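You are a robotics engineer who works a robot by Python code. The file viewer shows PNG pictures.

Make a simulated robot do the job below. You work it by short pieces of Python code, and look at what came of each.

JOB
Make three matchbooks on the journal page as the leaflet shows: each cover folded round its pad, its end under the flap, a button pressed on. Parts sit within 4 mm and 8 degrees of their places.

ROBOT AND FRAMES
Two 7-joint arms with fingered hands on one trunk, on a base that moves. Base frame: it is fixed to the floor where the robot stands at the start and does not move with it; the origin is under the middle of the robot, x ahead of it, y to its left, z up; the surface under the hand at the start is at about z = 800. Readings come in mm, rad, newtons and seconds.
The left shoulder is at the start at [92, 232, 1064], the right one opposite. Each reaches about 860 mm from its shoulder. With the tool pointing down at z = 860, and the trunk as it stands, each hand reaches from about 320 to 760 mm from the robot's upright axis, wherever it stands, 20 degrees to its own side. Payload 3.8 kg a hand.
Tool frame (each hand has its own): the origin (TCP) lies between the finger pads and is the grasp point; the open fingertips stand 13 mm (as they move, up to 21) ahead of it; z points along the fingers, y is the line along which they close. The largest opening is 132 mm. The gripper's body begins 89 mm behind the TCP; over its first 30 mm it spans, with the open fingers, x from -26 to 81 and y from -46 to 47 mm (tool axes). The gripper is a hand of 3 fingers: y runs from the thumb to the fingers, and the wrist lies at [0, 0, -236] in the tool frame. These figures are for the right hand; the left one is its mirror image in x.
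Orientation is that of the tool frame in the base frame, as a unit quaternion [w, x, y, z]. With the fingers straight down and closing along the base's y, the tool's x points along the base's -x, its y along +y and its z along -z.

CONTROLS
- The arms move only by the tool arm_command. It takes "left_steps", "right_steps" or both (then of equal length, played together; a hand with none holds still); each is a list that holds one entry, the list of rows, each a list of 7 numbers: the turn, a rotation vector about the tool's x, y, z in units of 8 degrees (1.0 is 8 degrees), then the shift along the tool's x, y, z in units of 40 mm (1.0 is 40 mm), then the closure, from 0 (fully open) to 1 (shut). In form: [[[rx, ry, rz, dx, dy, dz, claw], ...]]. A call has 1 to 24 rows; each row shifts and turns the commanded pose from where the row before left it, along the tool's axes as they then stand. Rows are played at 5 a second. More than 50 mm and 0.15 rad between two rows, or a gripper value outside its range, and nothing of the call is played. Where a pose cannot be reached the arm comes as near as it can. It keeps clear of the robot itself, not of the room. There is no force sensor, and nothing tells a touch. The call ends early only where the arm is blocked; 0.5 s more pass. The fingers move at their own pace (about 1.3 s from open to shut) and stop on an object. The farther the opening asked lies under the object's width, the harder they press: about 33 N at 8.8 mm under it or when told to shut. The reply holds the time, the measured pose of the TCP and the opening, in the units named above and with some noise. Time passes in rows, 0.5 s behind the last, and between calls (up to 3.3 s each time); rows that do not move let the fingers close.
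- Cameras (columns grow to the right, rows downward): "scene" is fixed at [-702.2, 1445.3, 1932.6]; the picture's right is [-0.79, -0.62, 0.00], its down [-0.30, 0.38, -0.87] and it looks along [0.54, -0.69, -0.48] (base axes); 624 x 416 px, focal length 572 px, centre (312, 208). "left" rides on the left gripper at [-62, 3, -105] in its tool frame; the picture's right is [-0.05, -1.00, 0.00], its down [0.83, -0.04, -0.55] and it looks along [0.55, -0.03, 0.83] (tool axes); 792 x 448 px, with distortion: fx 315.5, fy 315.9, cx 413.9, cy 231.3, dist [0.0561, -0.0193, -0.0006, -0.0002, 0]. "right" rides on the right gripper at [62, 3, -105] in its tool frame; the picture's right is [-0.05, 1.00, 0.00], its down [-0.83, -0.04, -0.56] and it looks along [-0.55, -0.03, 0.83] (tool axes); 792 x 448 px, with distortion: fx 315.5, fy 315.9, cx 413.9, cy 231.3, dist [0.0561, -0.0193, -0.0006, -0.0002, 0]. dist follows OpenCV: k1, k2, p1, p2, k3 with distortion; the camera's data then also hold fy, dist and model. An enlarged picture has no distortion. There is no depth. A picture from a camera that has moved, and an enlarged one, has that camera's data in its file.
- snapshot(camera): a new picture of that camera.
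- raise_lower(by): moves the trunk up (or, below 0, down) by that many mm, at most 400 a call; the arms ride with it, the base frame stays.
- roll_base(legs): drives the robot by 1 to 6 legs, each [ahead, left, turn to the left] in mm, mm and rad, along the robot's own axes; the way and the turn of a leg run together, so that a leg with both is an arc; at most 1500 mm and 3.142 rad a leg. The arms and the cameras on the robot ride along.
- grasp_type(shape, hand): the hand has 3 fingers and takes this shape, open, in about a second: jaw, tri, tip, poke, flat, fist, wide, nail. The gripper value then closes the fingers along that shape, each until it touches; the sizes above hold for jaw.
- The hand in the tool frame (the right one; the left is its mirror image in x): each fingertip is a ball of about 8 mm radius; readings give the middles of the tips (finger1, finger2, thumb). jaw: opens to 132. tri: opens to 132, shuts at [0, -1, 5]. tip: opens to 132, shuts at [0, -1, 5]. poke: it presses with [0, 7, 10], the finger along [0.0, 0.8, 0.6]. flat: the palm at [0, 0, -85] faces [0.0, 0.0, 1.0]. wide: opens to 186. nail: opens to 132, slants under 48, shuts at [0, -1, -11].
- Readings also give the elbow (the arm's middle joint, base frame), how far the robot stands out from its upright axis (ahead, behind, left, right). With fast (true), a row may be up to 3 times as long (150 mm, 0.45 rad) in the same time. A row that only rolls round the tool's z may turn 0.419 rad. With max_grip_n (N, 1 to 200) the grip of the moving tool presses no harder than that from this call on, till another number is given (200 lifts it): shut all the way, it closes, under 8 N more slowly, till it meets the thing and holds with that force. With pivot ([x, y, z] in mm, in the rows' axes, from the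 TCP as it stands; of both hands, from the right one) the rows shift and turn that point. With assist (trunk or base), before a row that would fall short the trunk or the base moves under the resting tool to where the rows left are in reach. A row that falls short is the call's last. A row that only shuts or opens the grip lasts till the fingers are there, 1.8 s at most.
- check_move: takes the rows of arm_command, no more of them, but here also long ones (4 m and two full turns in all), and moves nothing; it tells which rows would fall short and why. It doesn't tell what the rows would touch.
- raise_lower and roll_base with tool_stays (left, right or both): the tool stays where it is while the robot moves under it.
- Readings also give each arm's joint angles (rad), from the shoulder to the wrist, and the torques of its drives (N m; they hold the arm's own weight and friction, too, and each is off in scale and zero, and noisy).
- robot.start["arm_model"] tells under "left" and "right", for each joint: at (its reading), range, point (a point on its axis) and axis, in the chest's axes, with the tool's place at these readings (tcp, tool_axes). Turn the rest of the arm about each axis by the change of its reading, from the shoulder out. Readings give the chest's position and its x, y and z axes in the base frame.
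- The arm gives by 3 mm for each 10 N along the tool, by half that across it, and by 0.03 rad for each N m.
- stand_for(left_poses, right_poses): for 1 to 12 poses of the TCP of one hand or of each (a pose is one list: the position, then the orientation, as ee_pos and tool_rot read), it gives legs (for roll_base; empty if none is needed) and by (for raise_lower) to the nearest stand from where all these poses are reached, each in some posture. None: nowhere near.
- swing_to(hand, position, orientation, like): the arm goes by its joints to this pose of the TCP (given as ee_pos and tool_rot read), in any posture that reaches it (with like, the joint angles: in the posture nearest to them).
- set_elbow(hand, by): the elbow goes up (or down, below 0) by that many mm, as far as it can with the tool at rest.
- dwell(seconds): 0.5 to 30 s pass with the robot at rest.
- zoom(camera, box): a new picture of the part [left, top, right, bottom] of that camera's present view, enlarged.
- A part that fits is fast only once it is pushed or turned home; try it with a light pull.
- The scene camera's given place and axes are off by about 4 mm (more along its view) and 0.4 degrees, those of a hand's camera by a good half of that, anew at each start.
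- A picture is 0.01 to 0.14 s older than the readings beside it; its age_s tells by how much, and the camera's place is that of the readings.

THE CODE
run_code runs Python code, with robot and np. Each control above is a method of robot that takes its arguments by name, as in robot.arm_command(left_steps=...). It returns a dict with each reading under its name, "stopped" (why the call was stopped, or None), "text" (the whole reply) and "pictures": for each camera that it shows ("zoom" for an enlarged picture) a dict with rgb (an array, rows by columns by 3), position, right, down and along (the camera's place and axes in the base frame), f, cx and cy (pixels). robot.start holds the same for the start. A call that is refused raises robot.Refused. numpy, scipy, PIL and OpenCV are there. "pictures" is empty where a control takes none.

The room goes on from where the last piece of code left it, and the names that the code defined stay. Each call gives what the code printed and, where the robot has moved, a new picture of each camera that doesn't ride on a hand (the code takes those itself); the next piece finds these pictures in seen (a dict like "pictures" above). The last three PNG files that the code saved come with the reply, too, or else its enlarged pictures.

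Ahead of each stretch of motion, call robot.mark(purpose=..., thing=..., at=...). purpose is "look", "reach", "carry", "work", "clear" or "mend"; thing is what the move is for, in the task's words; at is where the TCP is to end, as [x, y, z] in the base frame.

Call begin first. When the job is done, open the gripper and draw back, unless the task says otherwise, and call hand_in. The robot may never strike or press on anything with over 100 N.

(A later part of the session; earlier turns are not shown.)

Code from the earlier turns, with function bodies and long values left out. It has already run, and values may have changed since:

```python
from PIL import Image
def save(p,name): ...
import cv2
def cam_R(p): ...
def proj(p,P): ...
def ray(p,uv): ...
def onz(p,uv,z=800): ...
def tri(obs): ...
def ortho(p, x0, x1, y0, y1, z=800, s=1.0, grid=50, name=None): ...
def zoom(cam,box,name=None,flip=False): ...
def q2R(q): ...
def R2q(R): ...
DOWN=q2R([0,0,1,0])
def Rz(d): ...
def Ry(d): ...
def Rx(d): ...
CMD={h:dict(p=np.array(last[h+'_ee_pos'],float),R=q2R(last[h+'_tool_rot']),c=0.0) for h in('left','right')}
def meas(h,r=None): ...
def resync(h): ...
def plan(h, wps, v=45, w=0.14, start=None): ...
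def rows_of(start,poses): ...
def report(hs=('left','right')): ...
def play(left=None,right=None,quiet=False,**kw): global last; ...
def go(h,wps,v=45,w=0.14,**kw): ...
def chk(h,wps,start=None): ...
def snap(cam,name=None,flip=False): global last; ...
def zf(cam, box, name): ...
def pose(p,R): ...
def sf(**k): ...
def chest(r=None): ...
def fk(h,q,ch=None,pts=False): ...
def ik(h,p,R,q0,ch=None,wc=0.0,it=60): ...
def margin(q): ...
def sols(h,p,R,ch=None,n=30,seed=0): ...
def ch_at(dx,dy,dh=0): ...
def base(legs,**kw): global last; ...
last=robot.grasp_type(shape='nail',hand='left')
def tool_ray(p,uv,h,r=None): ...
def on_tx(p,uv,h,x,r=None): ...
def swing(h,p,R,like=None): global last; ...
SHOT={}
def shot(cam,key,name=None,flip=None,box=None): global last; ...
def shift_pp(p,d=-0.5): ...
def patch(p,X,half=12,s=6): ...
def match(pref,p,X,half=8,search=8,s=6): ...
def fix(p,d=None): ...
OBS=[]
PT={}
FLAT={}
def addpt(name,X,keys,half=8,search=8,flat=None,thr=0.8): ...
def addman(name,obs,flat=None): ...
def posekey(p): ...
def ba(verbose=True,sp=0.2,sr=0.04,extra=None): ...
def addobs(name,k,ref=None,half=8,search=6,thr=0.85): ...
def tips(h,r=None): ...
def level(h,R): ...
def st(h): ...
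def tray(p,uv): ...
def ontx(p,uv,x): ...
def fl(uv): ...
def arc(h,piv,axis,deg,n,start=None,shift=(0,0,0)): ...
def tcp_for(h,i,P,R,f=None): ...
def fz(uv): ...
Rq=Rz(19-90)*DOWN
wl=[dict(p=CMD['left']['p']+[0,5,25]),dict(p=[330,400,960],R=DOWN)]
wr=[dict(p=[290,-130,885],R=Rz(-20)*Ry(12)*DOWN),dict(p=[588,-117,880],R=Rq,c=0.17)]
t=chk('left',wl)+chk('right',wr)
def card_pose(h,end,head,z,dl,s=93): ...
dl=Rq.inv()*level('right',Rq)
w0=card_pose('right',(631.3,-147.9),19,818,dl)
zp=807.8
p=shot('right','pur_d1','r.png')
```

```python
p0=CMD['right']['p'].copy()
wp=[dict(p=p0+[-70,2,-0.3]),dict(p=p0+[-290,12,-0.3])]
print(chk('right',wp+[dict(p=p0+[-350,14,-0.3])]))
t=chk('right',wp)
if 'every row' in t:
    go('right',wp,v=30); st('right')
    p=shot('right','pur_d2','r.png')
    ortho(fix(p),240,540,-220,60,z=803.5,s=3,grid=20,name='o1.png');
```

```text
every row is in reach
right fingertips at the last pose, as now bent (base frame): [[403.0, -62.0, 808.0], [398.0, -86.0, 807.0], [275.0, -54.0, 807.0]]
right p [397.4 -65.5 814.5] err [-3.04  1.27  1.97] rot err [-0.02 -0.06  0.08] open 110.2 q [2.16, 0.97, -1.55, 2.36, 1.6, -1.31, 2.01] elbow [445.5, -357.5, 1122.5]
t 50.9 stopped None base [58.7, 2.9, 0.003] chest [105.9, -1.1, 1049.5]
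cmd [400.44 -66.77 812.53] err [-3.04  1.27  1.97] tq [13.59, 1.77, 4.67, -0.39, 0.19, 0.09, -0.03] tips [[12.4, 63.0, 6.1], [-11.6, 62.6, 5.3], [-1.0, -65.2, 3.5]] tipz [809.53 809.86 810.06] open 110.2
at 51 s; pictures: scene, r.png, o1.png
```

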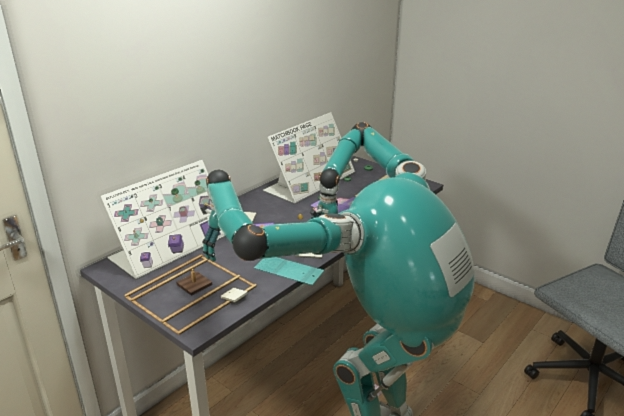

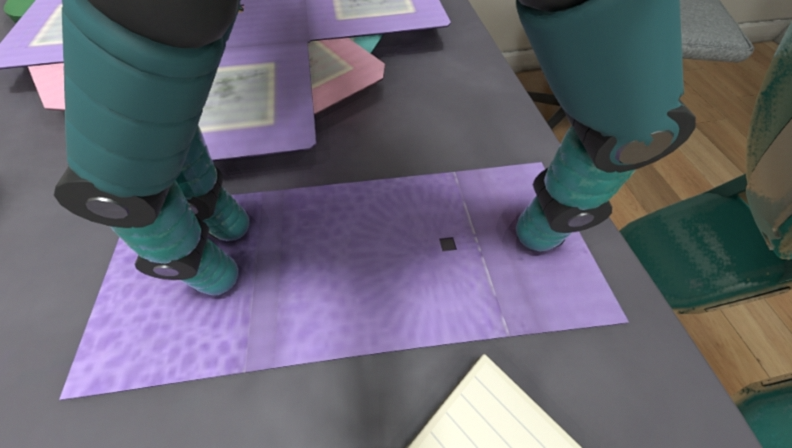

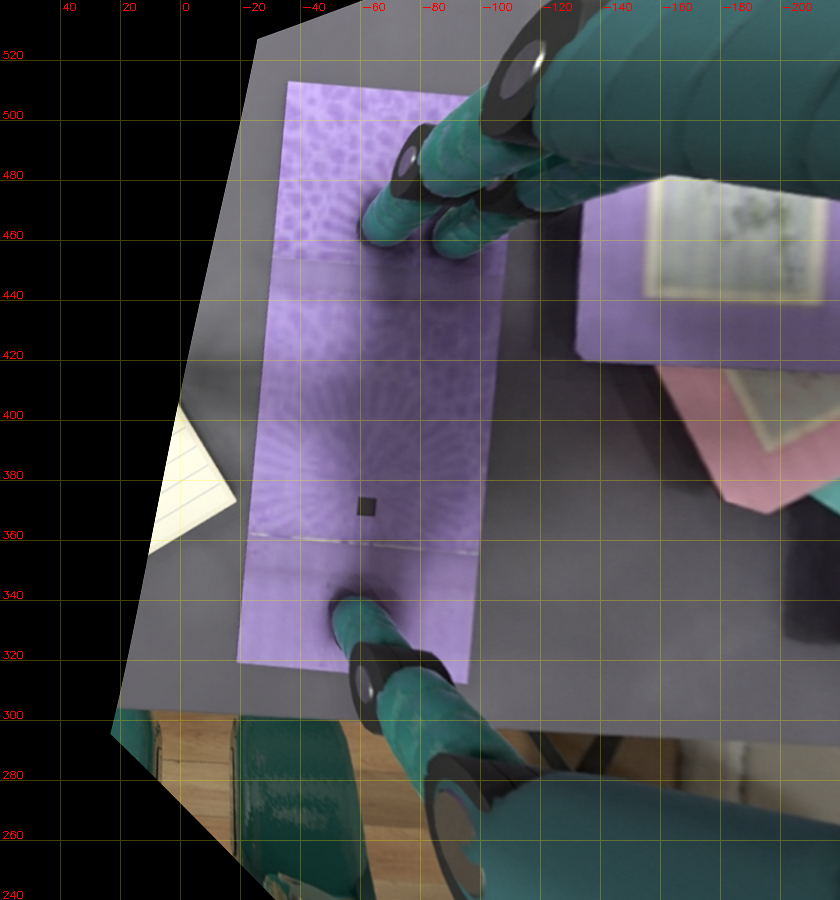

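```python
p1=CMD['right']['p'].copy()
go('right',[dict(p=p1+[-36,2,0],n=2),dict(p=p1+[-61,3,0.6],R=CMD['right']['R']*Rx(0.5),n=2)],quiet=True); st('right')
robot.mark(purpose='clear',thing='purple cover',at=(p1+[-55,0,60]).tolist())
go('right',[dict(p=p1+[-60,3,15],n=1),dict(p=p1+[-50,0,70],n=2)],quiet=True); st('right')
p=shot('right','pur_d3','r.png')
ortho(fix(p),220,520,-220,60,z=803.5,s=3,grid=20,name='o1.png');
```

```text
cmd [339.44 -63.77 813.13] err [-1.14  0.57  0.87] tq [14.56, 1.72, 4.45, -0.28, -0.07, -0.05, 0.08] tips [[12.1, 64.1, 6.0], [-11.6, 62.6, 5.3], [0.0, -63.4, 3.1]] tipz [809.1  809.15 810.13] open 111.1
cmd [350.44 -66.77 882.53] err [-5.04 -1.53 -0.63] tq [15.49, 2.02, 5.66, -1.33, -0.07, -0.02, 0.02] tips [[12.6, 63.4, 6.0], [-11.6, 62.6, 5.3], [0.0, -63.4, 3.1]] tipz [876.8  876.93 878.2 ] open 111.1
at 54 s; pictures: scene, r.png, o1.png
```

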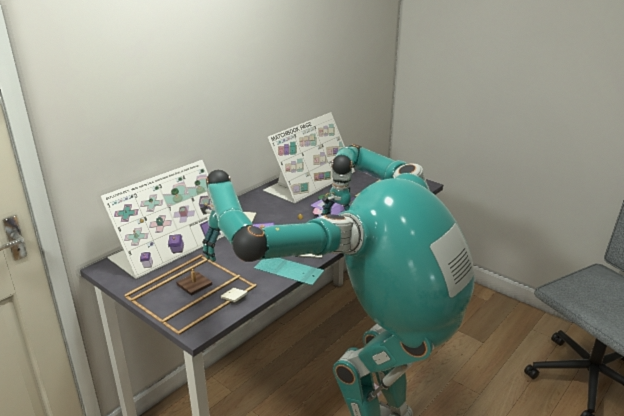

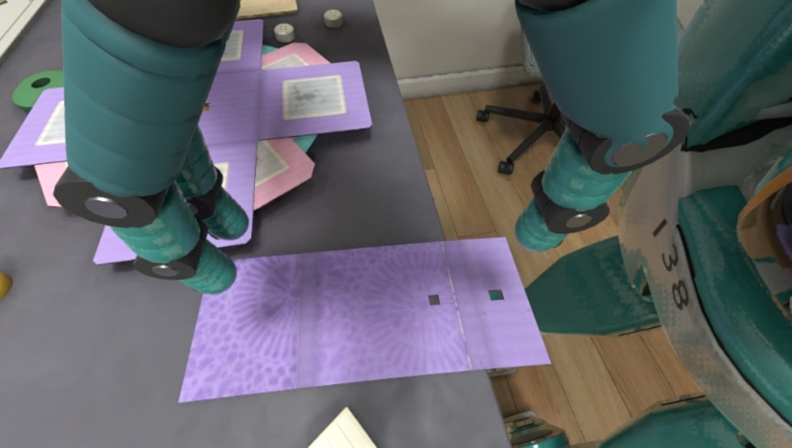

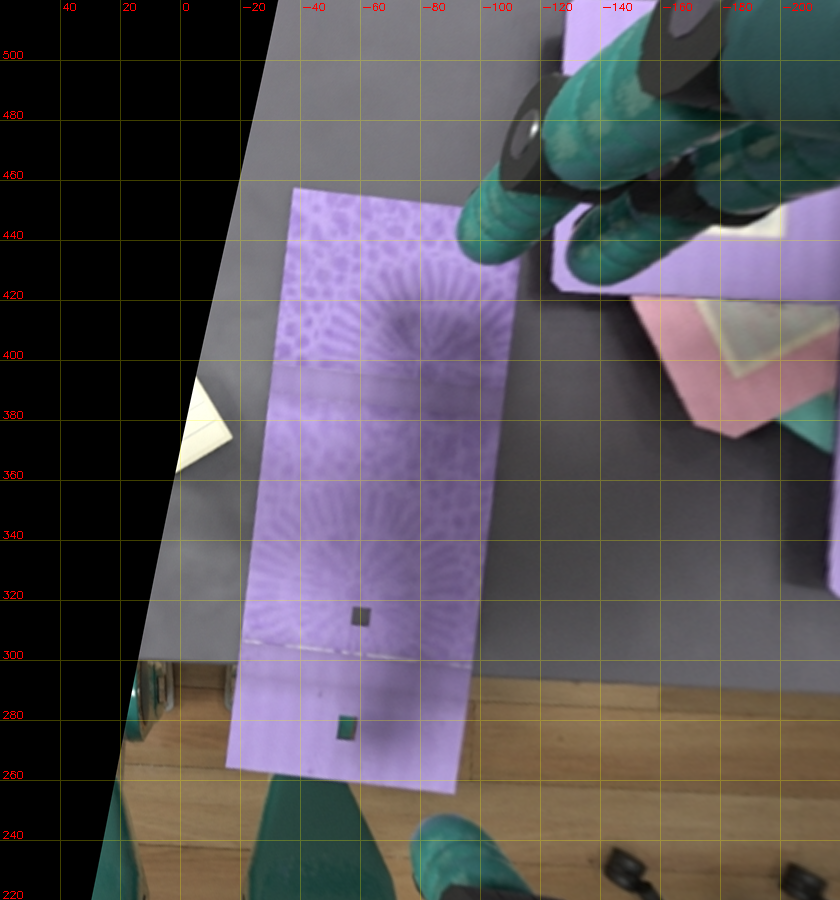

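```python
def PIN(head,phi,thumb_up=True):
    return Rz(head)*Ry(-(90-phi))*Rz(90 if thumb_up else -90)*DOWN
print(PIN(0,0).as_matrix().round(2))
for uv,x in[((188,222),24),((564,177),12)]: print('mid cap jaw20',ontx(SHOT['pink_d1'],fl(uv),x))
a=fix(SHOT['PR0'])
ortho(a,340,560,-780,-380,z=805.7,s=2.5,grid=20,name='o1.png')
ch=ch_at(-332,-53)
T=[('pur',[270,-55,805],PIN(-6.5,15)),('peg2',[365,-567,845],PIN(0,40)),('teal',[277,162,805],PIN(12,15)),('peg3',[365,-675,845],PIN(0,40)),('peg1',[365,-478,845],PIN(0,40))]
for nm,p,R in T:
    print(nm); sols('right',p,R,ch,n=14)
print(last['right_joint angles'])
```

```text
[[ 0. -0.  1.]
 [-1.  0.  0.]
 [-0. -1. -0.]]
mid cap jaw20 [ 24.    43.96 -47.58]
mid cap jaw20 [ 12.   -47.83 -42.54]
pur
   [1.04, 0.2, -0.78, 1.81, -0.7, -1.45, -2.05] m 0.56 elbow [ -73.33 -286.08  767.16]
   [0.89, 0.02, -0.6, 1.8, 2.3, 1.27, 0.91] m 0.42 elbow [-124.44 -244.67  744.39]
peg2
   [1.09, 1.52, -0.63, 1.4, -1.82, 0.63, 0.29] m 1.04 elbow [-113.06 -587.3  1024.09]
   [1.43, 1.62, -1.15, 1.41, -1.7, 0.46, 0.35] m 0.95 elbow [-105.74 -583.68 1068.79]
   [0.9, 1.12, 0.07, 1.39, -2.15, 1.03, 0.05] m 0.71 elbow [-103.19 -554.36  914.62]
   [2.08, 0.37, 2.02, 1.41, 2.43, 1.27, -1.56] m 0.43 elbow [  85.35 -290.1  1051.75]
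   [1.83, 1.64, -1.68, 1.42, 1.53, -0.33, -2.76] m 0.24 elbow [ -96.12 -575.04 1101.13]
   [-0.79, 2.35, 0.65, 1.24, 2.57, -0.14, 2.81] m 0.19 elbow [ -75.42 -530.83 1141.07]
   [1.21, 1.57, -0.82, 1.41, 1.37, -0.56, -2.82] m 0.18 elbow [-110.7  -586.86 1043.33]
teal
   [1.55, 0.03, -1.19, 1.28, -0.35, -1.31, -1.68] m 0.43 elbow [  10.35 -181.17  874.1 ]
   [1.27, -0.15, -0.82, 1.27, 2.46, 1.14, 1.14] m 0.25 elbow [ -56.62 -158.52  814.83]
   [2.19, 0.01, -1.99, 1.28, -2.77, 1.3, 2.2] m 0.10 elbow [  42.23 -126.33 1042.88]
peg3
   [1.66, 1.58, -1.55, 0.98, -0.71, 0.45, -0.61] m 0.94 elbow [ -85.53 -572.89 1076.48]
   [1.08, 1.41, -0.43, 0.96, -1.48, 0.74, -0.35] m 0.92 elbow [ -98.79 -577.86  999.12]
   [1.02, 1.19, 0.08, 0.95, -1.9, 0.98, -0.39] m 0.92 elbow [ -86.21 -557.55  945.84]
   [1.97, 0.72, 2.07, 0.97, 2.35, 1.21, -1.5] m 0.49 elbow [  62.88 -406.05 1046.03]
   [-1.06, 2.46, 0.56, 0.7, 0.48, 0.52, -1.21] m 0.09 elbow [ -50.92 -519.66 1097.36]
peg1
   [1.81, 1.59, -1.58, 1.64, 1.0, -0.5, -2.19] m 0.82 elbow [ -82.73 -568.65 1097.06]
   [1.62, 1.58, -1.33, 1.64, -2.13, 0.56, 0.88] m 0.73 elbow [ -87.22 -573.57 1078.73]
   [1.0, 1.31, -0.35, 1.61, -2.21, 0.91, 0.53] m 0.65 elbow [ -98.5  -570.46  964.68]
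   [1.26, 1.51, -0.83, 1.63, 1.01, -0.7, -2.41] m 0.59 elbow [ -94.9  -579.12 1034.14]
   [0.93, 1.0, 0.04, 1.61, -2.38, 1.17, 0.27] m 0.48 elbow [ -88.47 -528.34  884.51]
   [2.12, 0.1, 1.99, 1.64, 2.49, 1.26, -1.51] m 0.37 elbow [  74.17 -203.84 1043.73]
   [-0.77, 2.37, 0.78, 1.47, -2.06, 0.25, 1.17] m 0.20 elbow [ -70.09 -523.53 1147.74]
   [-0.7, 2.4, 0.68, 1.47, 1.04, -0.21, -1.88] m 0.17 elbow [ -66.21 -516.33 1156.02]
[1.855, 0.803, -0.883, 2.48, 1.768, -1.833, 2.248]
at 54 s; pictures: o1.png
```

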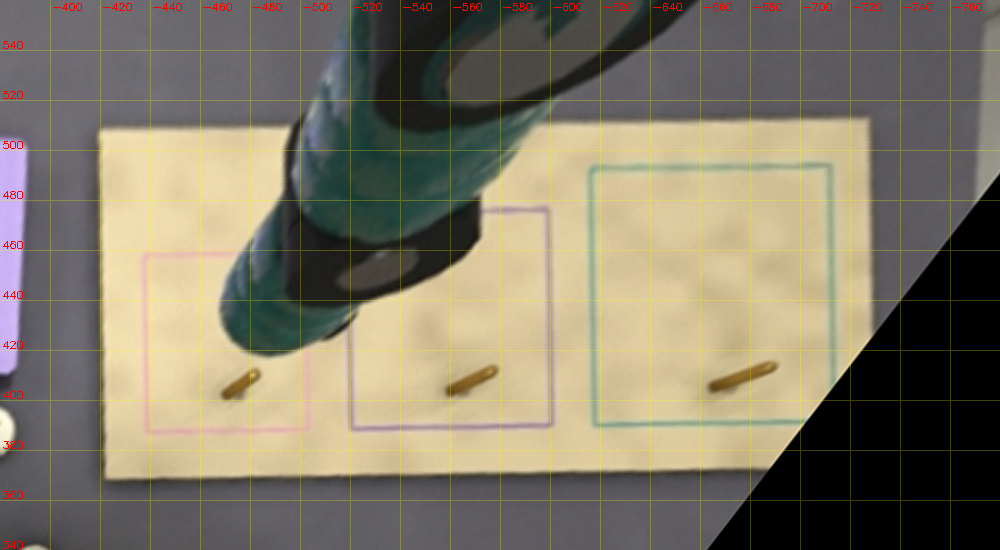

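```python
def follow(h,q,wps,start,ch=None,v=25,w=0.1,show=True):
    ps=plan(h,wps,v=v,w=w,start=start); q=np.array(q,float); mm=9; worst=0
    for i,s_ in enumerate(ps):
        qn,e,er=ik(h,s_['p'],s_['R'],q,ch,wc=0.15,it=16); jump=np.abs(qn-q).max(); q=qn; mm=min(mm,margin(q)); worst=max(worst,e)
    if show: print('  end',np.round(q,2).tolist(),'min margin %.2f worst err %.0f'%(mm,worst),'elbow',fk(h,q,ch,True)[2][3].round(0))
    return q,ps[-1]
for up,q0 in[(False,[1.04,0.2,-0.78,1.81,2.44,1.45,-2.05]),(False,[1.04,0.2,-0.78,1.81,-0.7,-1.45,1.09]),(True,[1.04,0.2,-0.78,1.81,-0.7,-1.45,-2.05])]:
    print('thumb up',up)
    s0=dict(p=np.array([270,-55,805.]),R=PIN(-6.5,15,up),c=1)
    q,e,er=ik('right',s0['p'],s0['R'],q0,ch,wc=0.3); print(np.round(q,2),e)
    for y in(-470,-560,-665):
        follow('right',q,[dict(p=[250,-55,900],R=PIN(-6,20,up)),dict(p=[300,y,920],R=PIN(0,30,up)),dict(p=[365,y,845],R=PIN(0,40,up))],s0,ch)
```

```text
thumb up False
[ 0.94  0.09 -0.66  1.81  2.35  1.34 -2.17] 3.2155493553843715e-13
  end [1.01, 0.39, 0.56, 1.88, 2.83, 1.5, -2.97] min margin 0.03 worst err 178 elbow [ -63. -381.  789.]
  end [0.95, 0.53, 0.67, 1.83, 2.83, 1.44, -2.97] min margin 0.03 worst err 227 elbow [ -80. -429.  798.]
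  end [0.87, 0.71, 0.75, 1.72, 2.83, 1.33, -2.97] min margin 0.03 worst err 278 elbow [-105. -484.  821.]
thumb up False
[ 0.98  0.14 -0.71  1.81 -0.75 -1.39  1.02] 2.784747428885542e-13
  end [0.96, 0.8, 0.2, 1.63, 0.62, -1.3, 0.12] min margin 0.24 worst err 0 elbow [ -74. -487.  847.]
  end [0.94, 0.94, 0.27, 1.41, 0.82, -1.19, -0.06] min margin 0.22 worst err 0 elbow [ -87. -521.  876.]
  end [1.02, 1.07, 0.29, 1.01, 1.03, -1.09, -0.4] min margin 0.21 worst err 0 elbow [ -77. -540.  920.]
thumb up True
[ 1.05  0.21 -0.79  1.81 -0.69 -1.46 -2.04] 7.212621278796133e-13
  end [1.04, 1.34, -0.43, 1.63, 0.93, -0.89, -2.55] min margin 0.24 worst err 0 elbow [ -96. -572.  977.]
  end [1.03, 1.47, -0.5, 1.42, 1.25, -0.69, -2.85] min margin 0.16 worst err 0 elbow [-114. -586. 1009.]
  end [1.03, 1.38, -0.33, 1.01, 1.56, -0.77, -2.97] min margin 0.03 worst err 0 elbow [-102. -578.  990.]
at 54 s; pictures: none, as the robot has not moved
```

```python
robot.mark(purpose='reach',thing='purple cover: pinch its flap',at=[267,-74.5,807])
base([[-390,-53,0]])
def uv_of(head): 
    a=np.radians(head); return np.array([np.cos(a),np.sin(a),0]),np.array([-np.sin(a),np.cos(a),0])
u,n_=uv_of(-6.5)
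Rn=PIN(-6.5,10,False); zt=Rn.apply([0,0,1])
Pp=np.array([259.8,-53.5,806])+14*u-20*n_-4.5*zt; print(Pp)
wp=[dict(p=Pp-110*zt+[0,0,30],R=PIN(-6.5,40,False),c=0.4),dict(p=Pp-55*zt,R=Rn,c=0.66)]
ps=plan('right',wp); 
print(len(ps)); t=robot.check_move(right_steps=[rows_of(CMD['right'],ps)])['text']; print(t)
follow('right',last['right_joint angles'],wp,CMD['right']);
```

```text
base [-340.4, -55.4, 0.005] None chest [-294.9, -54.4, 1047.1] out [487.0, 280.0, 614.0, 410.0]
[267.04 -74.45 806.78]
11
every row is in reach
right fingertips at the last pose, as now bent (base frame): [[232.0, -57.0, 876.0], [229.0, -81.0, 876.0], [207.0, -66.0, 752.0]]
  end [2.09, 0.43, -2.01, 1.98, 0.26, -1.95, 2.38] min margin 0.05 worst err 0 elbow [  75. -258. 1042.]
at 56 s; pictures: scene
```

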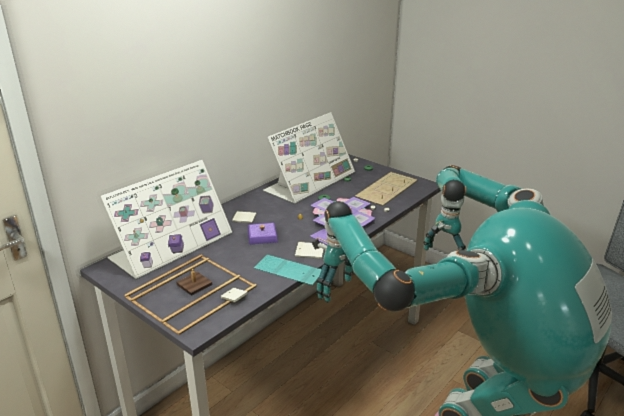

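```python
def jpath(h,q1,n=8,q0=None):
    q0=np.array(last[h+'_joint angles'] if q0 is None else q0)
    for t in np.linspace(0,1,n+1):
        p,T,P,A=fk(h,q0+(np.array(q1)-q0)*t,None,True); print('   ',p.round(0),'z',T[:,2].round(2),'y',T[:,1].round(2),'elb',P[3].round(0))
Ppre=Pp-70*zt
q1,e,er=ik('right',Ppre,Rn,[1.2,0.4,-0.95,1.9,-0.5,-1.55,1.3],None,wc=0.05); print(q1,e)
jpath('right',q1)
```

```text
[ 1.04  0.32 -0.99  2.01 -0.78 -1.65  1.18] 1.9065862296939058e-13
    [ -55. -123.  883.] z [ 0.02  0.02 -1.  ] y [ 0.99 -0.15  0.01] elb [  61. -388. 1033.]
    [ -8. -76. 863.] z [ 0.14  0.17 -0.98] y [ 0.98 -0.14  0.12] elb [  59. -379.  995.]
    [ 42. -41. 848.] z [ 0.29  0.26 -0.92] y [ 0.95 -0.16  0.25] elb [  52. -371.  958.]
    [ 90. -19. 835.] z [ 0.45  0.31 -0.84] y [ 0.89 -0.2   0.4 ] elb [  41. -363.  920.]
    [133. -10. 826.] z [ 0.61  0.3  -0.74] y [ 0.79 -0.24  0.56] elb [  25. -355.  884.]
    [168. -14. 819.] z [ 0.75  0.24 -0.62] y [ 0.66 -0.25  0.71] elb [   4. -347.  851.]
    [192. -27. 815.] z [ 0.86  0.14 -0.48] y [ 0.5  -0.23  0.83] elb [ -20. -339.  819.]
    [202. -46. 814.] z [ 0.94  0.02 -0.34] y [ 0.34 -0.15  0.93] elb [ -48. -330.  792.]
    [199. -67. 819.] z [ 0.98 -0.11 -0.17] y [ 0.17 -0.02  0.98] elb [ -80. -321.  767.]
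at 56 s; pictures: none, as the robot has not moved
```

```python
swing('right',Ppre,Rn,like=q1)
go('right',[dict(p=Pp-35*zt,c=0.68,n=4)]); st('right'); print(tips('right'))
p=shot('right','pur_p0','r.png',flip=False)
q=shot('scene','pur_p0s','z1.png',box=[300,215,404,284])
```

```text
right p [199.3 -66.3 817.6] err [ 0.75  0.35 -1.34] rot err [ 0.01  0.12 -0.06] open 111.1 q [1.31, 0.46, -1.25, 2.02, -0.55, -1.87, 1.46] elbow [-6.9, -336.6, 832.1]
t 60.1 stopped None base [-340.2, -55.4, 0.005] chest [-292.9, -54.6, 1046.2]
right p [233.2 -69.8 813.1] err [0.4  0.75 0.24] rot err [ 0.07  0.05 -0.01] open 54.5 q [1.3, 0.48, -1.19, 1.94, -0.54, -1.75, 1.46] elbow [-10.7, -340.2, 829.7]
t 61.4 stopped None base [-340.2, -55.4, 0.005] chest [-292.9, -54.6, 1046.3]
cmd [232.8  -70.55 812.86] err [0.4  0.75 0.24] tq [16.33, 0.56, 6.2, 1.87, -0.8, 0.16, 0.05] tips [[11.1, 31.8, 5.6], [-12.1, 32.6, 5.2], [0.3, -40.3, 3.8]] tipz [843.44 844.28 772.76] open 54.5
[[245.45 -60.06 843.44]
 [242.57 -83.08 844.28]
 [229.96 -69.09 772.76]]
at 62 s; pictures: scene, r.png, z1.png
```

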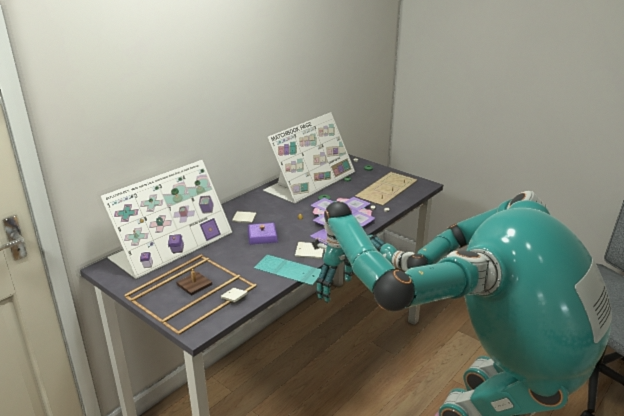

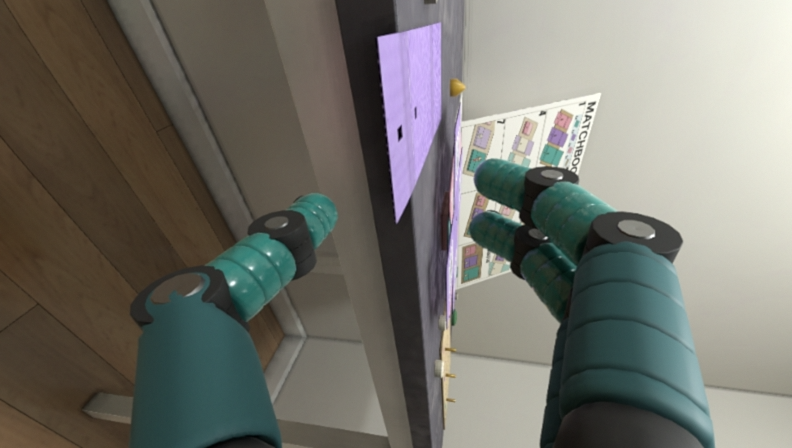

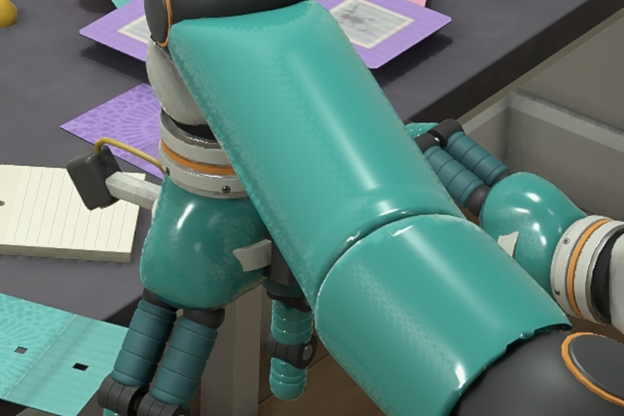

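```python
shot('right','pur_p0z','z1.png',flip=False,box=[250,10,550,180])
shot('right','pur_p0y','z2.png',flip=False,box=[330,170,480,255])
shot('right','pur_p0x','z3.png',flip=False,box=[360,320,530,416])
for P in[(264,-15.5,803),(255.5,-91.5,803),(277.5,-55.5,803),(314.5,-60.2,803),(457,-37.5,803)]:
    print(P,proj(fix(SHOT['pur_p0z']),P),proj(fix(SHOT['pur_p0y']),P))
```

```text
(264, -15.5, 803) [358.59  74.89] [ 298.42 -673.38]
(255.5, -91.5, 803) [400.29 550.77] [380.7  265.69]
(277.5, -55.5, 803) [404.09 316.31] [ 388.2  -196.97]
(314.5, -60.2, 803) [437.78 265.57] [ 454.68 -297.09]
(457, -37.5, 803) [501.03  31.33] [ 579.51 -759.33]
at 62 s; pictures: z1.png, z2.png, z3.png
```

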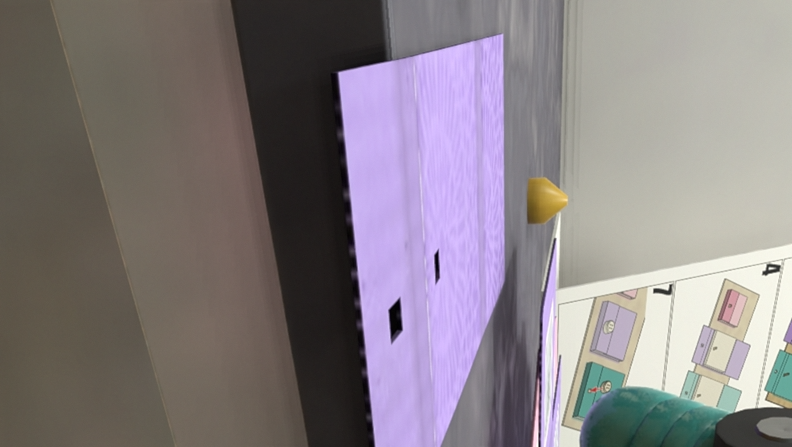

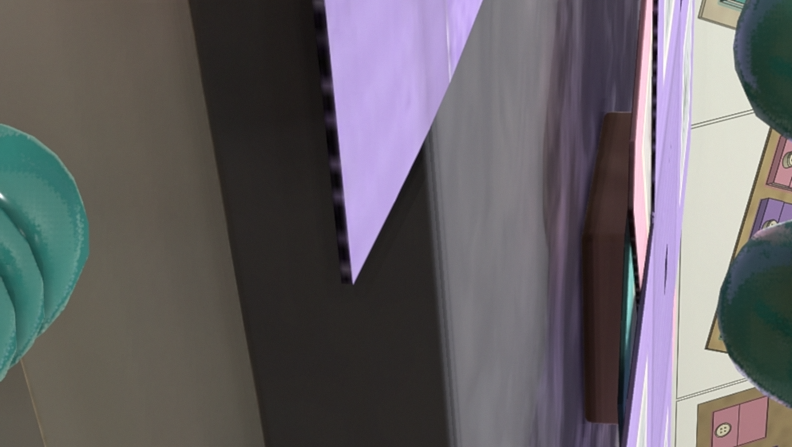

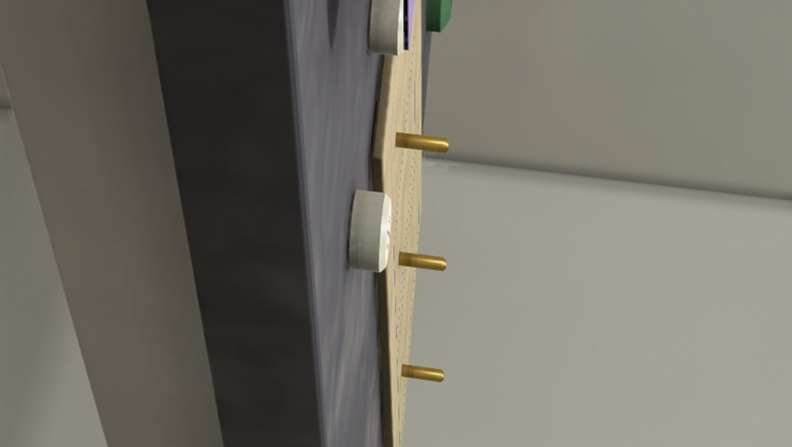

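```python
go('right',[dict(p=Pp+[0,0,-1],c=0.75,n=3)],quiet=True); st('right'); print(tips('right'))
go('right',[dict(c=1.0,cnow=True)],quiet=True,max_grip_n=15); st('right'); print(tips('right'))
p=shot('right','pur_p1','r.png',flip=False)
shot('right','pur_p1z','z1.png',flip=False,box=[250,100,600,298]);
```

```text
cmd [267.04 -74.45 805.78] err [ 0.26 -1.05  0.42] tq [18.42, 0.76, 6.66, 1.92, -0.81, 0.14, -0.01] tips [[12.0, 24.3, 5.0], [-11.6, 23.7, 5.5], [0.6, -24.7, 4.4]] tipz [829.24 828.57 781.11] open 33.5
[[277.82 -64.64 829.24]
 [275.46 -88.13 828.57]
 [267.37 -74.91 781.11]]
cmd [267.04 -74.45 805.78] err [ 0.66 -0.55  0.72] tq [17.56, 1.22, 6.23, 1.94, -0.86, 0.05, 0.08] tips [[12.2, 5.6, 4.2], [-12.2, 5.4, 5.5], [-0.8, -8.2, 2.6]] tipz [811.29 810.84 797.97] open 0.0
[[274.16 -63.46 811.29]
 [272.63 -87.85 810.84]
 [268.73 -75.91 797.97]]
at 65 s; pictures: scene, r.png, z1.png
```

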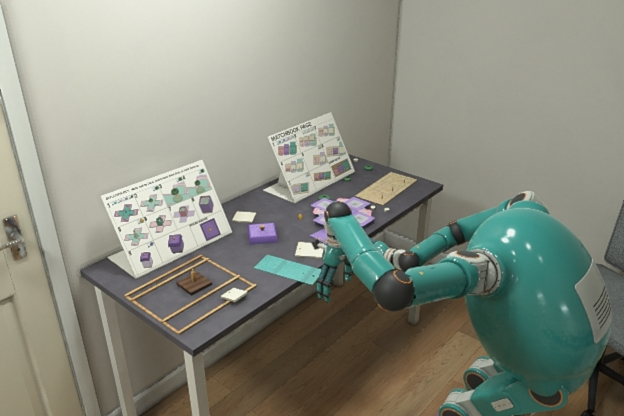

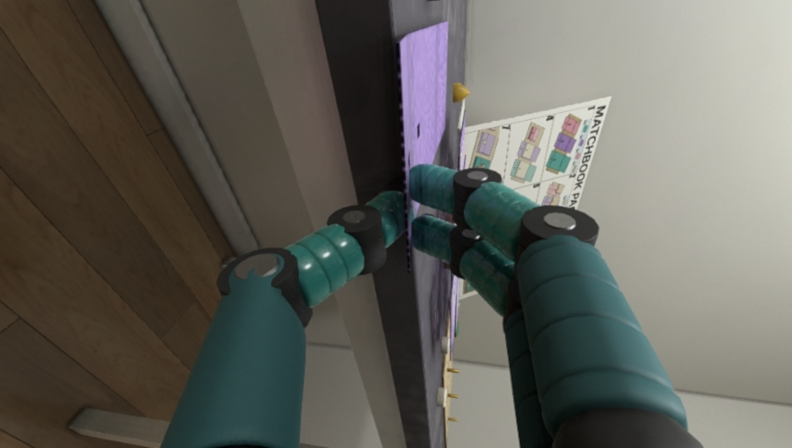

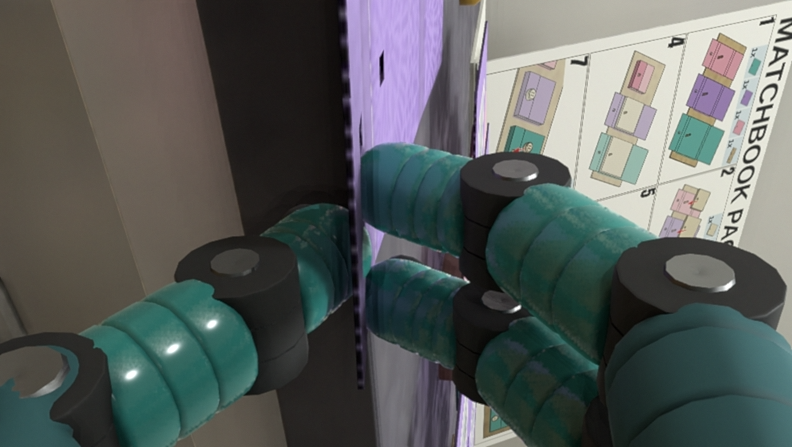

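```python
robot.mark(purpose='carry',thing='purple cover to the middle peg',at=[362,-580,845])
go('right',[dict(p=Pp+[-35,6,12],n=2),dict(p=Pp+[-35,6,75],R=PIN(-5,10,False),n=4)]); st('right')
p=shot('right','pur_p2','r.png',flip=False)
q=shot('scene','pur_p2s','z1.png',box=[300,195,404,264])
```

```text
right p [232.2 -67.6 880.7] err [ 0.16  0.85 -1.08] rot err [ 0.07  0.16 -0.24] open 0.0 q [1.4, 0.5, -1.1, 2.06, -0.43, -1.83, 1.34] elbow [15.6, -340.6, 860.0]
t 66.3 stopped None base [-340.2, -55.4, 0.005] chest [-294.1, -53.6, 1047.8]
cmd [232.04 -68.45 881.78] err [ 0.16  0.85 -1.08] tq [17.5, 0.86, 6.55, 1.84, -0.79, 0.12, -0.01] tips [[12.2, 5.7, 5.2], [-12.2, 5.4, 5.5], [-0.8, -8.2, 2.6]] tipz [885.4  885.03 872.17] open 0.0
at 66 s; pictures: scene, r.png, z1.png
```

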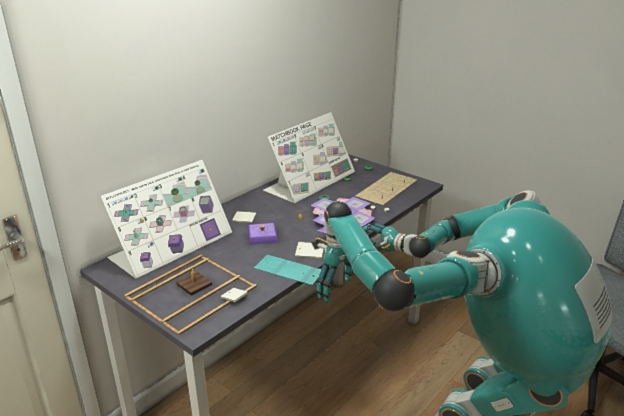

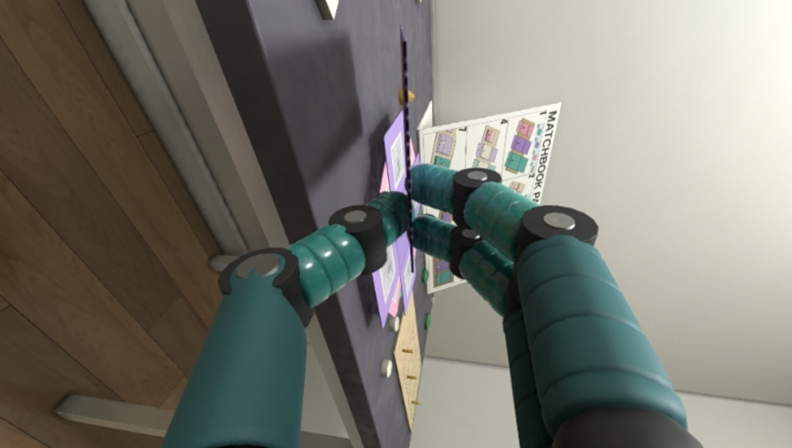

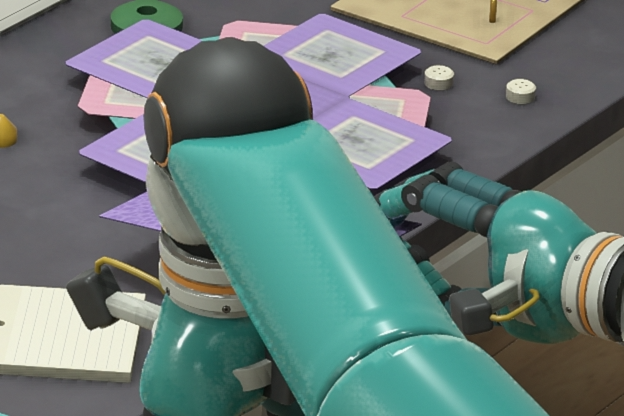

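```python
wp=[dict(p=[265,-200,900],R=PIN(-3,10,False)),dict(p=[320,-470,905],R=PIN(0,12,False)),dict(p=[340,-580,895],R=PIN(0.8,15,False))]
ps=plan('right',wp,v=40); t=robot.check_move(right_steps=[rows_of(CMD['right'],ps)])['text']; print(t)
if 'every row' in t:
    play(right=ps); st('right')
    p=shot('right','pg_a','r.png',flip=False)
    q=shot('scene','pg_as','z1.png',box=[345,150,435,210])
```

```text
every row is in reach
right fingertips at the last pose, as now bent (base frame): [[346.0, -568.0, 900.0], [346.0, -592.0, 899.0], [341.0, -580.0, 887.0]]
right p [ 341.9 -579.7  896.2] err [1.9 0.3 1.2] rot err [-0.03  0.17 -0.1 ] open 0.0 q [0.76, 1.69, -0.55, 1.59, -0.25, -0.18, 1.96] elbow [-171.0, -607.4, 1052.3]
t 69.6 stopped None base [-340.2, -55.4, 0.005] chest [-294.1, -53.6, 1047.9]
cmd [ 340. -580.  895.] err [1.9 0.3 1.2] tq [9.79, 12.57, 8.48, -0.84, -0.13, -0.44, 0.1] tips [[12.2, 5.7, 5.2], [-12.2, 5.4, 5.5], [-0.8, -8.2, 2.6]] tipz [900.34 899.98 887.61] open 0.0
at 70 s; pictures: scene, r.png, z1.png
```

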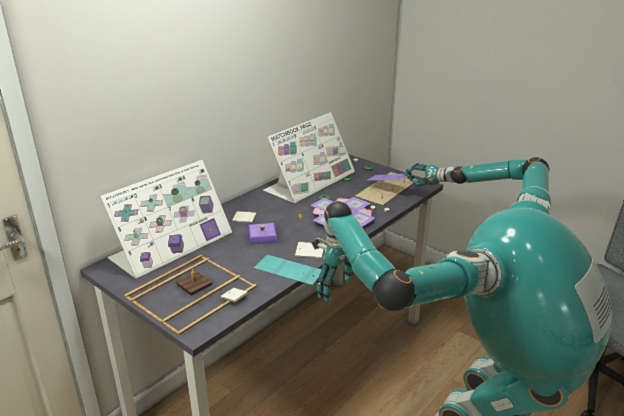

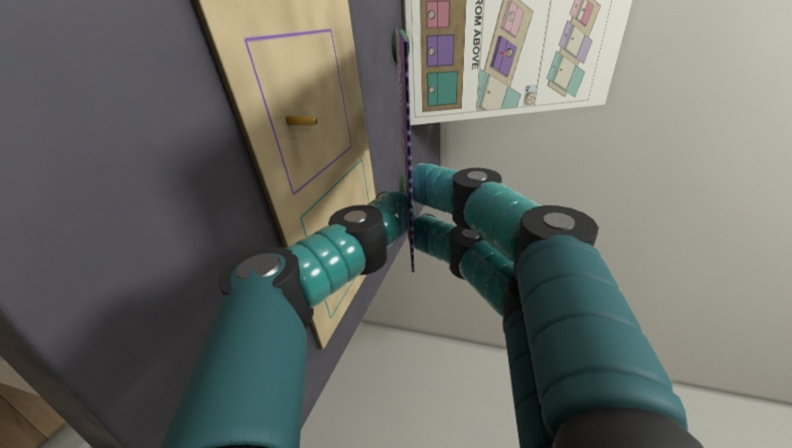

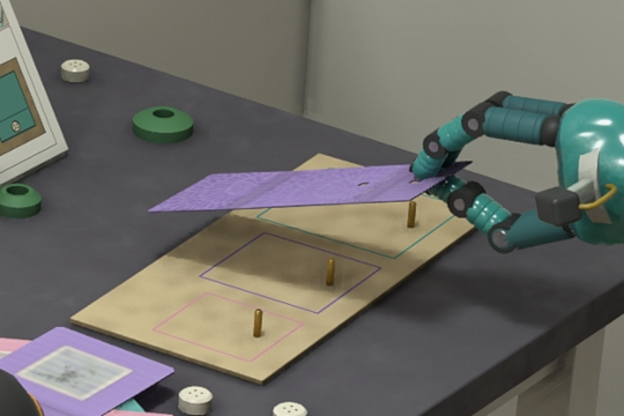

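```python
shot('right','pg_az','z1.png',flip=False,box=[245,85,377,160])
shot('right','pg_ay','z2.png',flip=False,box=[150,20,470,200])
shot('right','pg_ax','z3.png',flip=False,box=[330,15,490,105])
ZP=805.5
addpt('o2a',[388.5,-520.5,ZP],['pg_ay','PR0','pg_as','N3'],flat='page',half=6,search=35,thr=0.6)
```

```text
o2a: PR0 [-0.4  1. ] 0.96 | pg_as [-32.7 -23.7] 0.91 | N3 [-32.7 -23.9] 0.94 |
at 70 s; pictures: z1.png, z2.png, z3.png
```

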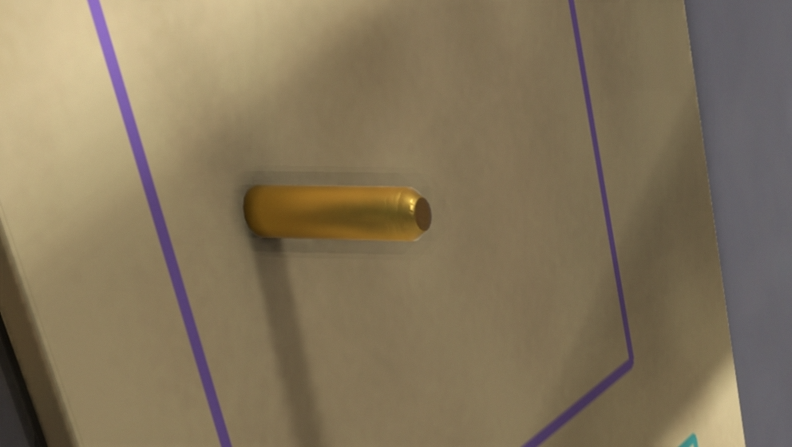

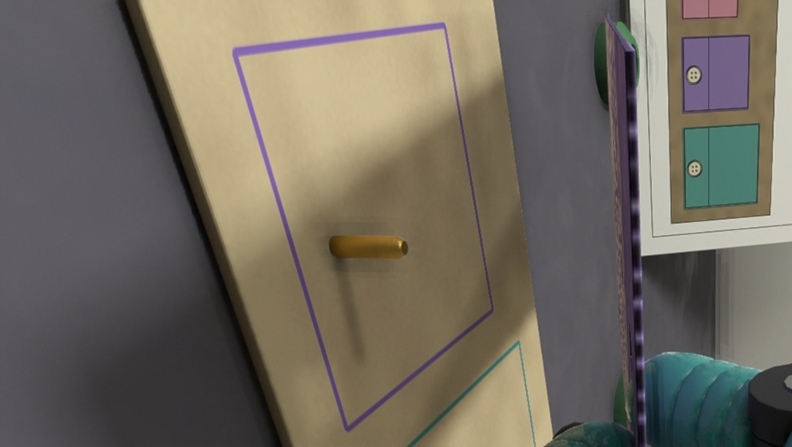

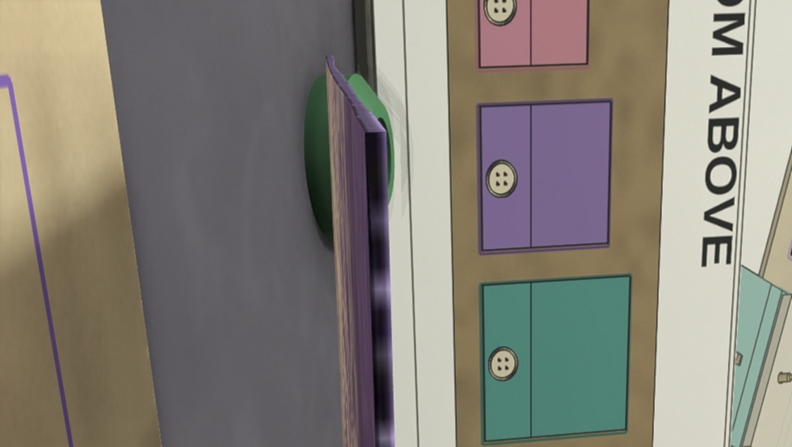

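```python
def add_guess(name,X,obs,flat=None):
    OBS[:]=[o for o in OBS if o[0]!=name]; PT[name]=np.array(X,float)
    if flat: FLAT[name]=flat
    for k,uv in obs: OBS.append((name,k,np.array(uv,float)))
add_guess('o2a',[388.5,-520.5,ZP],[('pg_ay',(236.5,52)),('pg_as',(318,313))],'page')
add_guess('o2b',[389.5,-601,ZP],[('pg_ay',(347.5,429.5)),('pg_as',(381,268))],'page')
add_guess('o2c',[476.5,-599.5,ZP],[('pg_az',(630.5,362)),('pg_as',(262,233))],'page')
add_guess('o2d',[475.5,-519,ZP],[('pg_ay',(444,25)),('pg_as',(201,276))],'page')
add_guess('top2',[404,-560,825],[('pg_az',(423.5,214)),('pg_as',(330.5,260.3)),('pur_p0x',(446,264))])
OBS.append(('te_hole','Z1',np.array([370.5,245.5]))); OBS.append(('te_slot','Z1',np.array([429,262.5])))
OBS.append(('pu_hole','Z4',np.array([393,148.5]))); OBS.append(('pu_slot','Z4',np.array([444,157])))
add_guess('pu3_hole',[314.5,-60.2,803],[('pur_d3',fl((433.7,300))),('pur_p0z',(437,266.5))],'card')
add_guess('pu3_c',[457,-37.5,803],[('pur_d3',fl((179,402))),('pur_p0z',(503,34))],'card')
def ba2(**k):
    return ba(**k)
s=ba()
for n in('o2a','o2b','o2c'): addobs(n,'PR0',half=6)
for n in('o2c','o2d'): addobs(n,'Z8',half=6)
for n in('o2a','o2b','o2c','o2d'): addobs(n,'pg_as',half=6,thr=0.7)
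s=ba()
for n in('o2a','o2b','o2c','o2d','top2','pu3_hole'): print(n,PT[n])
```

```text
left [ 0.7   1.25 -0.98  0.05 -0.15 -0.01] +- [0.64 0.74 0.57 0.12 0.07 0.06]
right [ 0.18 -1.14 -3.33  0.09 -0.22 -0.23] +- [0.24 0.27 0.42 0.05 0.05 0.04]
scene [-1.07 -0.19 -0.31 -0.81 -0.2   0.14] +- [2.55 2.67 3.63 0.06 0.06 0.07]
plane card 802.56 +- 0.31
plane page 807.2 +- 0.49
cost 35.517650649984446 n 96
left [ 434.8    7.6 1187.8] [-0.    0.06  0.02  0.02  0.01 -0.01]
left [447.3 234.2 938.2] [-0.04  0.    0.02  0.    0.01 -0.  ]
left [ 492.4  436.7 1097. ] [ 0.05 -0.06 -0.04 -0.01 -0.02  0.01]
right [138.3   3.3 834.8] [-0.06 -0.07 -0.05 -0.01  0.05 -0.01]
right [ 240.1 -518.8  927.3] [ 0.09 -0.03 -0.   -0.01 -0.03  0.  ]
right [ 271.9 -283.  1105.3] [ 0.05  0.06 -0.22  0.05 -0.04 -0.  ]
right [291.3 -47.5 918.9] [-0.09  0.02  0.01  0.   -0.01  0.03]
right [ 291.7 -298.  1071.6] [ 0.1  -0.1  -0.09 -0.03 -0.03 -0.01]
right [337.5 -47.1 925.9] [ 0.01 -0.2   0.49 -0.05  0.   -0.01]
right [337.9 -48.4 996.4] [-0.04  0.35 -0.03  0.04  0.03  0.04]
right [356.4  -9.3 988.9] [-0.02  0.11  0.03  0.02  0.   -0.  ]
right [397.3 -25.  925.6] [-0.04 -0.09 -0.02 -0.01  0.01 -0.04]
  res o2c pg_as [ 2.52 -0.16]
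o2a PR0 [-0.18  1.23] 0.95
o2b PR0 none 0
o2c PR0 [-1.08  1.71] 0.88
o2c Z8 [0.12 0.99] 0.97
o2d Z8 [0.42 0.9 ] 0.86
o2a pg_as [ 1.28 -0.22] 0.96
o2b pg_as none 0
o2c pg_as [ 1.2  -0.82] 0.92
o2d pg_as [1.22 0.12] 0.8
left [ 0.75  1.22 -1.11  0.06 -0.15 -0.02] +- [0.64 0.74 0.56 0.12 0.07 0.06]
right [ 0.31 -1.06 -3.69  0.1  -0.15 -0.22] +- [0.23 0.25 0.35 0.04 0.04 0.04]
scene [ 0.92 -1.63 -1.83 -0.77 -0.16  0.05] +- [2.42 2.51 3.23 0.06 0.06 0.06]
plane card 802.58 +- 0.29
plane page 806.71 +- 0.37
cost 32.705289504118994 n 104
left [ 434.8    7.6 1187.8] [ 0.    0.09  0.01  0.02  0.01 -0.01]
left [447.3 234.2 938.2] [-0.03 -0.    0.01 -0.    0.   -0.  ]
left [ 492.4  436.7 1097. ] [ 0.04 -0.08 -0.04 -0.02 -0.02  0.01]
right [138.3   3.3 834.8] [-0.01 -0.06 -0.05 -0.01  0.03 -0.01]
right [ 240.1 -518.8  927.3] [ 0.   -0.07 -0.02 -0.01  0.   -0.01]
right [ 271.9 -283.  1105.3] [ 0.07  0.06 -0.29  0.05 -0.04  0.  ]
right [291.3 -47.5 918.9] [-0.08 -0.03 -0.01 -0.   -0.01  0.04]
right [ 291.7 -298.  1071.6] [ 0.1  -0.   -0.1  -0.01 -0.04  0.01]
right [337.5 -47.1 925.9] [-0.03 -0.2   0.61 -0.06  0.01 -0.01]
right [337.9 -48.4 996.4] [-0.04  0.38  0.02  0.04  0.03  0.04]
right [356.4  -9.3 988.9] [-0.02  0.09  0.03  0.01  0.01 -0.01]
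right [397.3 -25.  925.6] [ 0.01 -0.1  -0.   -0.01  0.   -0.05]
o2a [ 388.14 -520.58  806.71]
o2b [ 388.91 -600.97  806.73]
o2c [ 475.11 -599.66  806.71]
o2d [ 474.03 -519.3   806.71]
top2 [ 403.31 -560.55  824.24]
pu3_hole [314.24 -59.24 802.53]
at 70 s; pictures: none, as the robot has not moved
```

```python
ZC=802.6
a=fix(SHOT['pur_h1z'])
def m(uv): return onz(a,uv,ZC)
c1,c2=m((90.5,73)),m((201,419)); hole=m((411,252.7)); slot=m((235.5,261)); cr1,cr2=m((318,62)),m((381,411))
e=(c1+c2)/2; t_=(c2-c1)/np.linalg.norm(c2-c1); u_=np.array([t_[1],-t_[0],0]); 
print('W',np.linalg.norm(c2-c1),'hole',(hole-e)@u_,(hole-e)@t_,'slot',(slot-e)@u_,'crease',(cr1-e)@u_,(cr2-e)@u_)
print('hole size',np.linalg.norm(m((395.5,239.5))-m((423,238.5))),np.linalg.norm(m((395.5,239.5))-m((399,266.5))),'slot',np.linalg.norm(m((213.5,248))-m((251,247))),np.linalg.norm(m((251,247))-m((258,274))))
b=fix(SHOT['pur_h1']); print('L',(onz(b,fl((183,377.5)),ZC)-onz(b,fl((559,357)),ZC))@u_)
def strip(p,e,head,s0,s1,t0,t1,z,sc=5,name=None):
    u,n=uv_of(head); S,T_=np.meshgrid(np.arange(s0,s1,1/sc),np.arange(t1,t0,-1/sc))
    P=np.array([e[0],e[1],z])+S[...,None]*u+T_[...,None]*n
    uv=proj(p,P).astype(np.float32); im=np.ascontiguousarray(cv2.remap(p['rgb'],uv[...,0],uv[...,1],cv2.INTER_CUBIC))
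    for s_ in range(int(np.ceil(s0/10)*10),int(s1),10):
        c=int((s_-s0)*sc); cv2.line(im,(c,0),(c,14),(255,0,0),1); cv2.putText(im,str(s_),(c+1,24),0,0.33,(255,0,0),1)
    if name: Image.fromarray(im).save(name)
    return im
e2=(onz(b,fl((559,357)),ZC)); e2=e2-38.6*t_
strip(b,e2,np.degrees(np.arctan2(u_[1],u_[0])),-5,205,-45,45,ZC,name='o1.png')
b=fix(SHOT['pink_g0']); c1,c2=onz(b,fl((310,319)),ZC),onz(b,fl((457,310)),ZC); c3=onz(b,fl((323,83)),ZC)
hd=np.degrees(np.arctan2(*(c3-c1)[1::-1])); print('pink W',np.linalg.norm(c1-c2),'L',np.linalg.norm(c3-c1))
strip(b,(c1+c2)/2,hd,-5,175,-38,38,ZC,name='o2.png')
b=fix(SHOT['Z1']); c1,c2,c3=onz(b,(421,314),ZC),onz(b,(493,229),ZC),onz(b,(75.5,213.5),ZC)
hd=np.degrees(np.arctan2(*(c3-c1)[1::-1])); print('teal W',np.linalg.norm(c1-c2),'L',np.linalg.norm(c3-c1),hd)
strip(b,(c1+c2)/2,hd,-5,245,-55,55,ZC,sc=4,name='o3.png');
```

```text
W 77.01276454354273 hole -55.738715891391074 -0.04839739862470632 slot -18.080403683330015 crease -43.587897540762484 -43.03887121440141
hole size 5.8136932262682235 5.990819420633752 slot 7.972119279414794 6.0531721776527005
L -195.5549581117925
pink W 61.226092952263514 L 163.83483619383273
teal W 93.83789454259107 L 228.00880939613188 11.874495940446089
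at 70 s; pictures: o1.png, o2.png, o3.png
```

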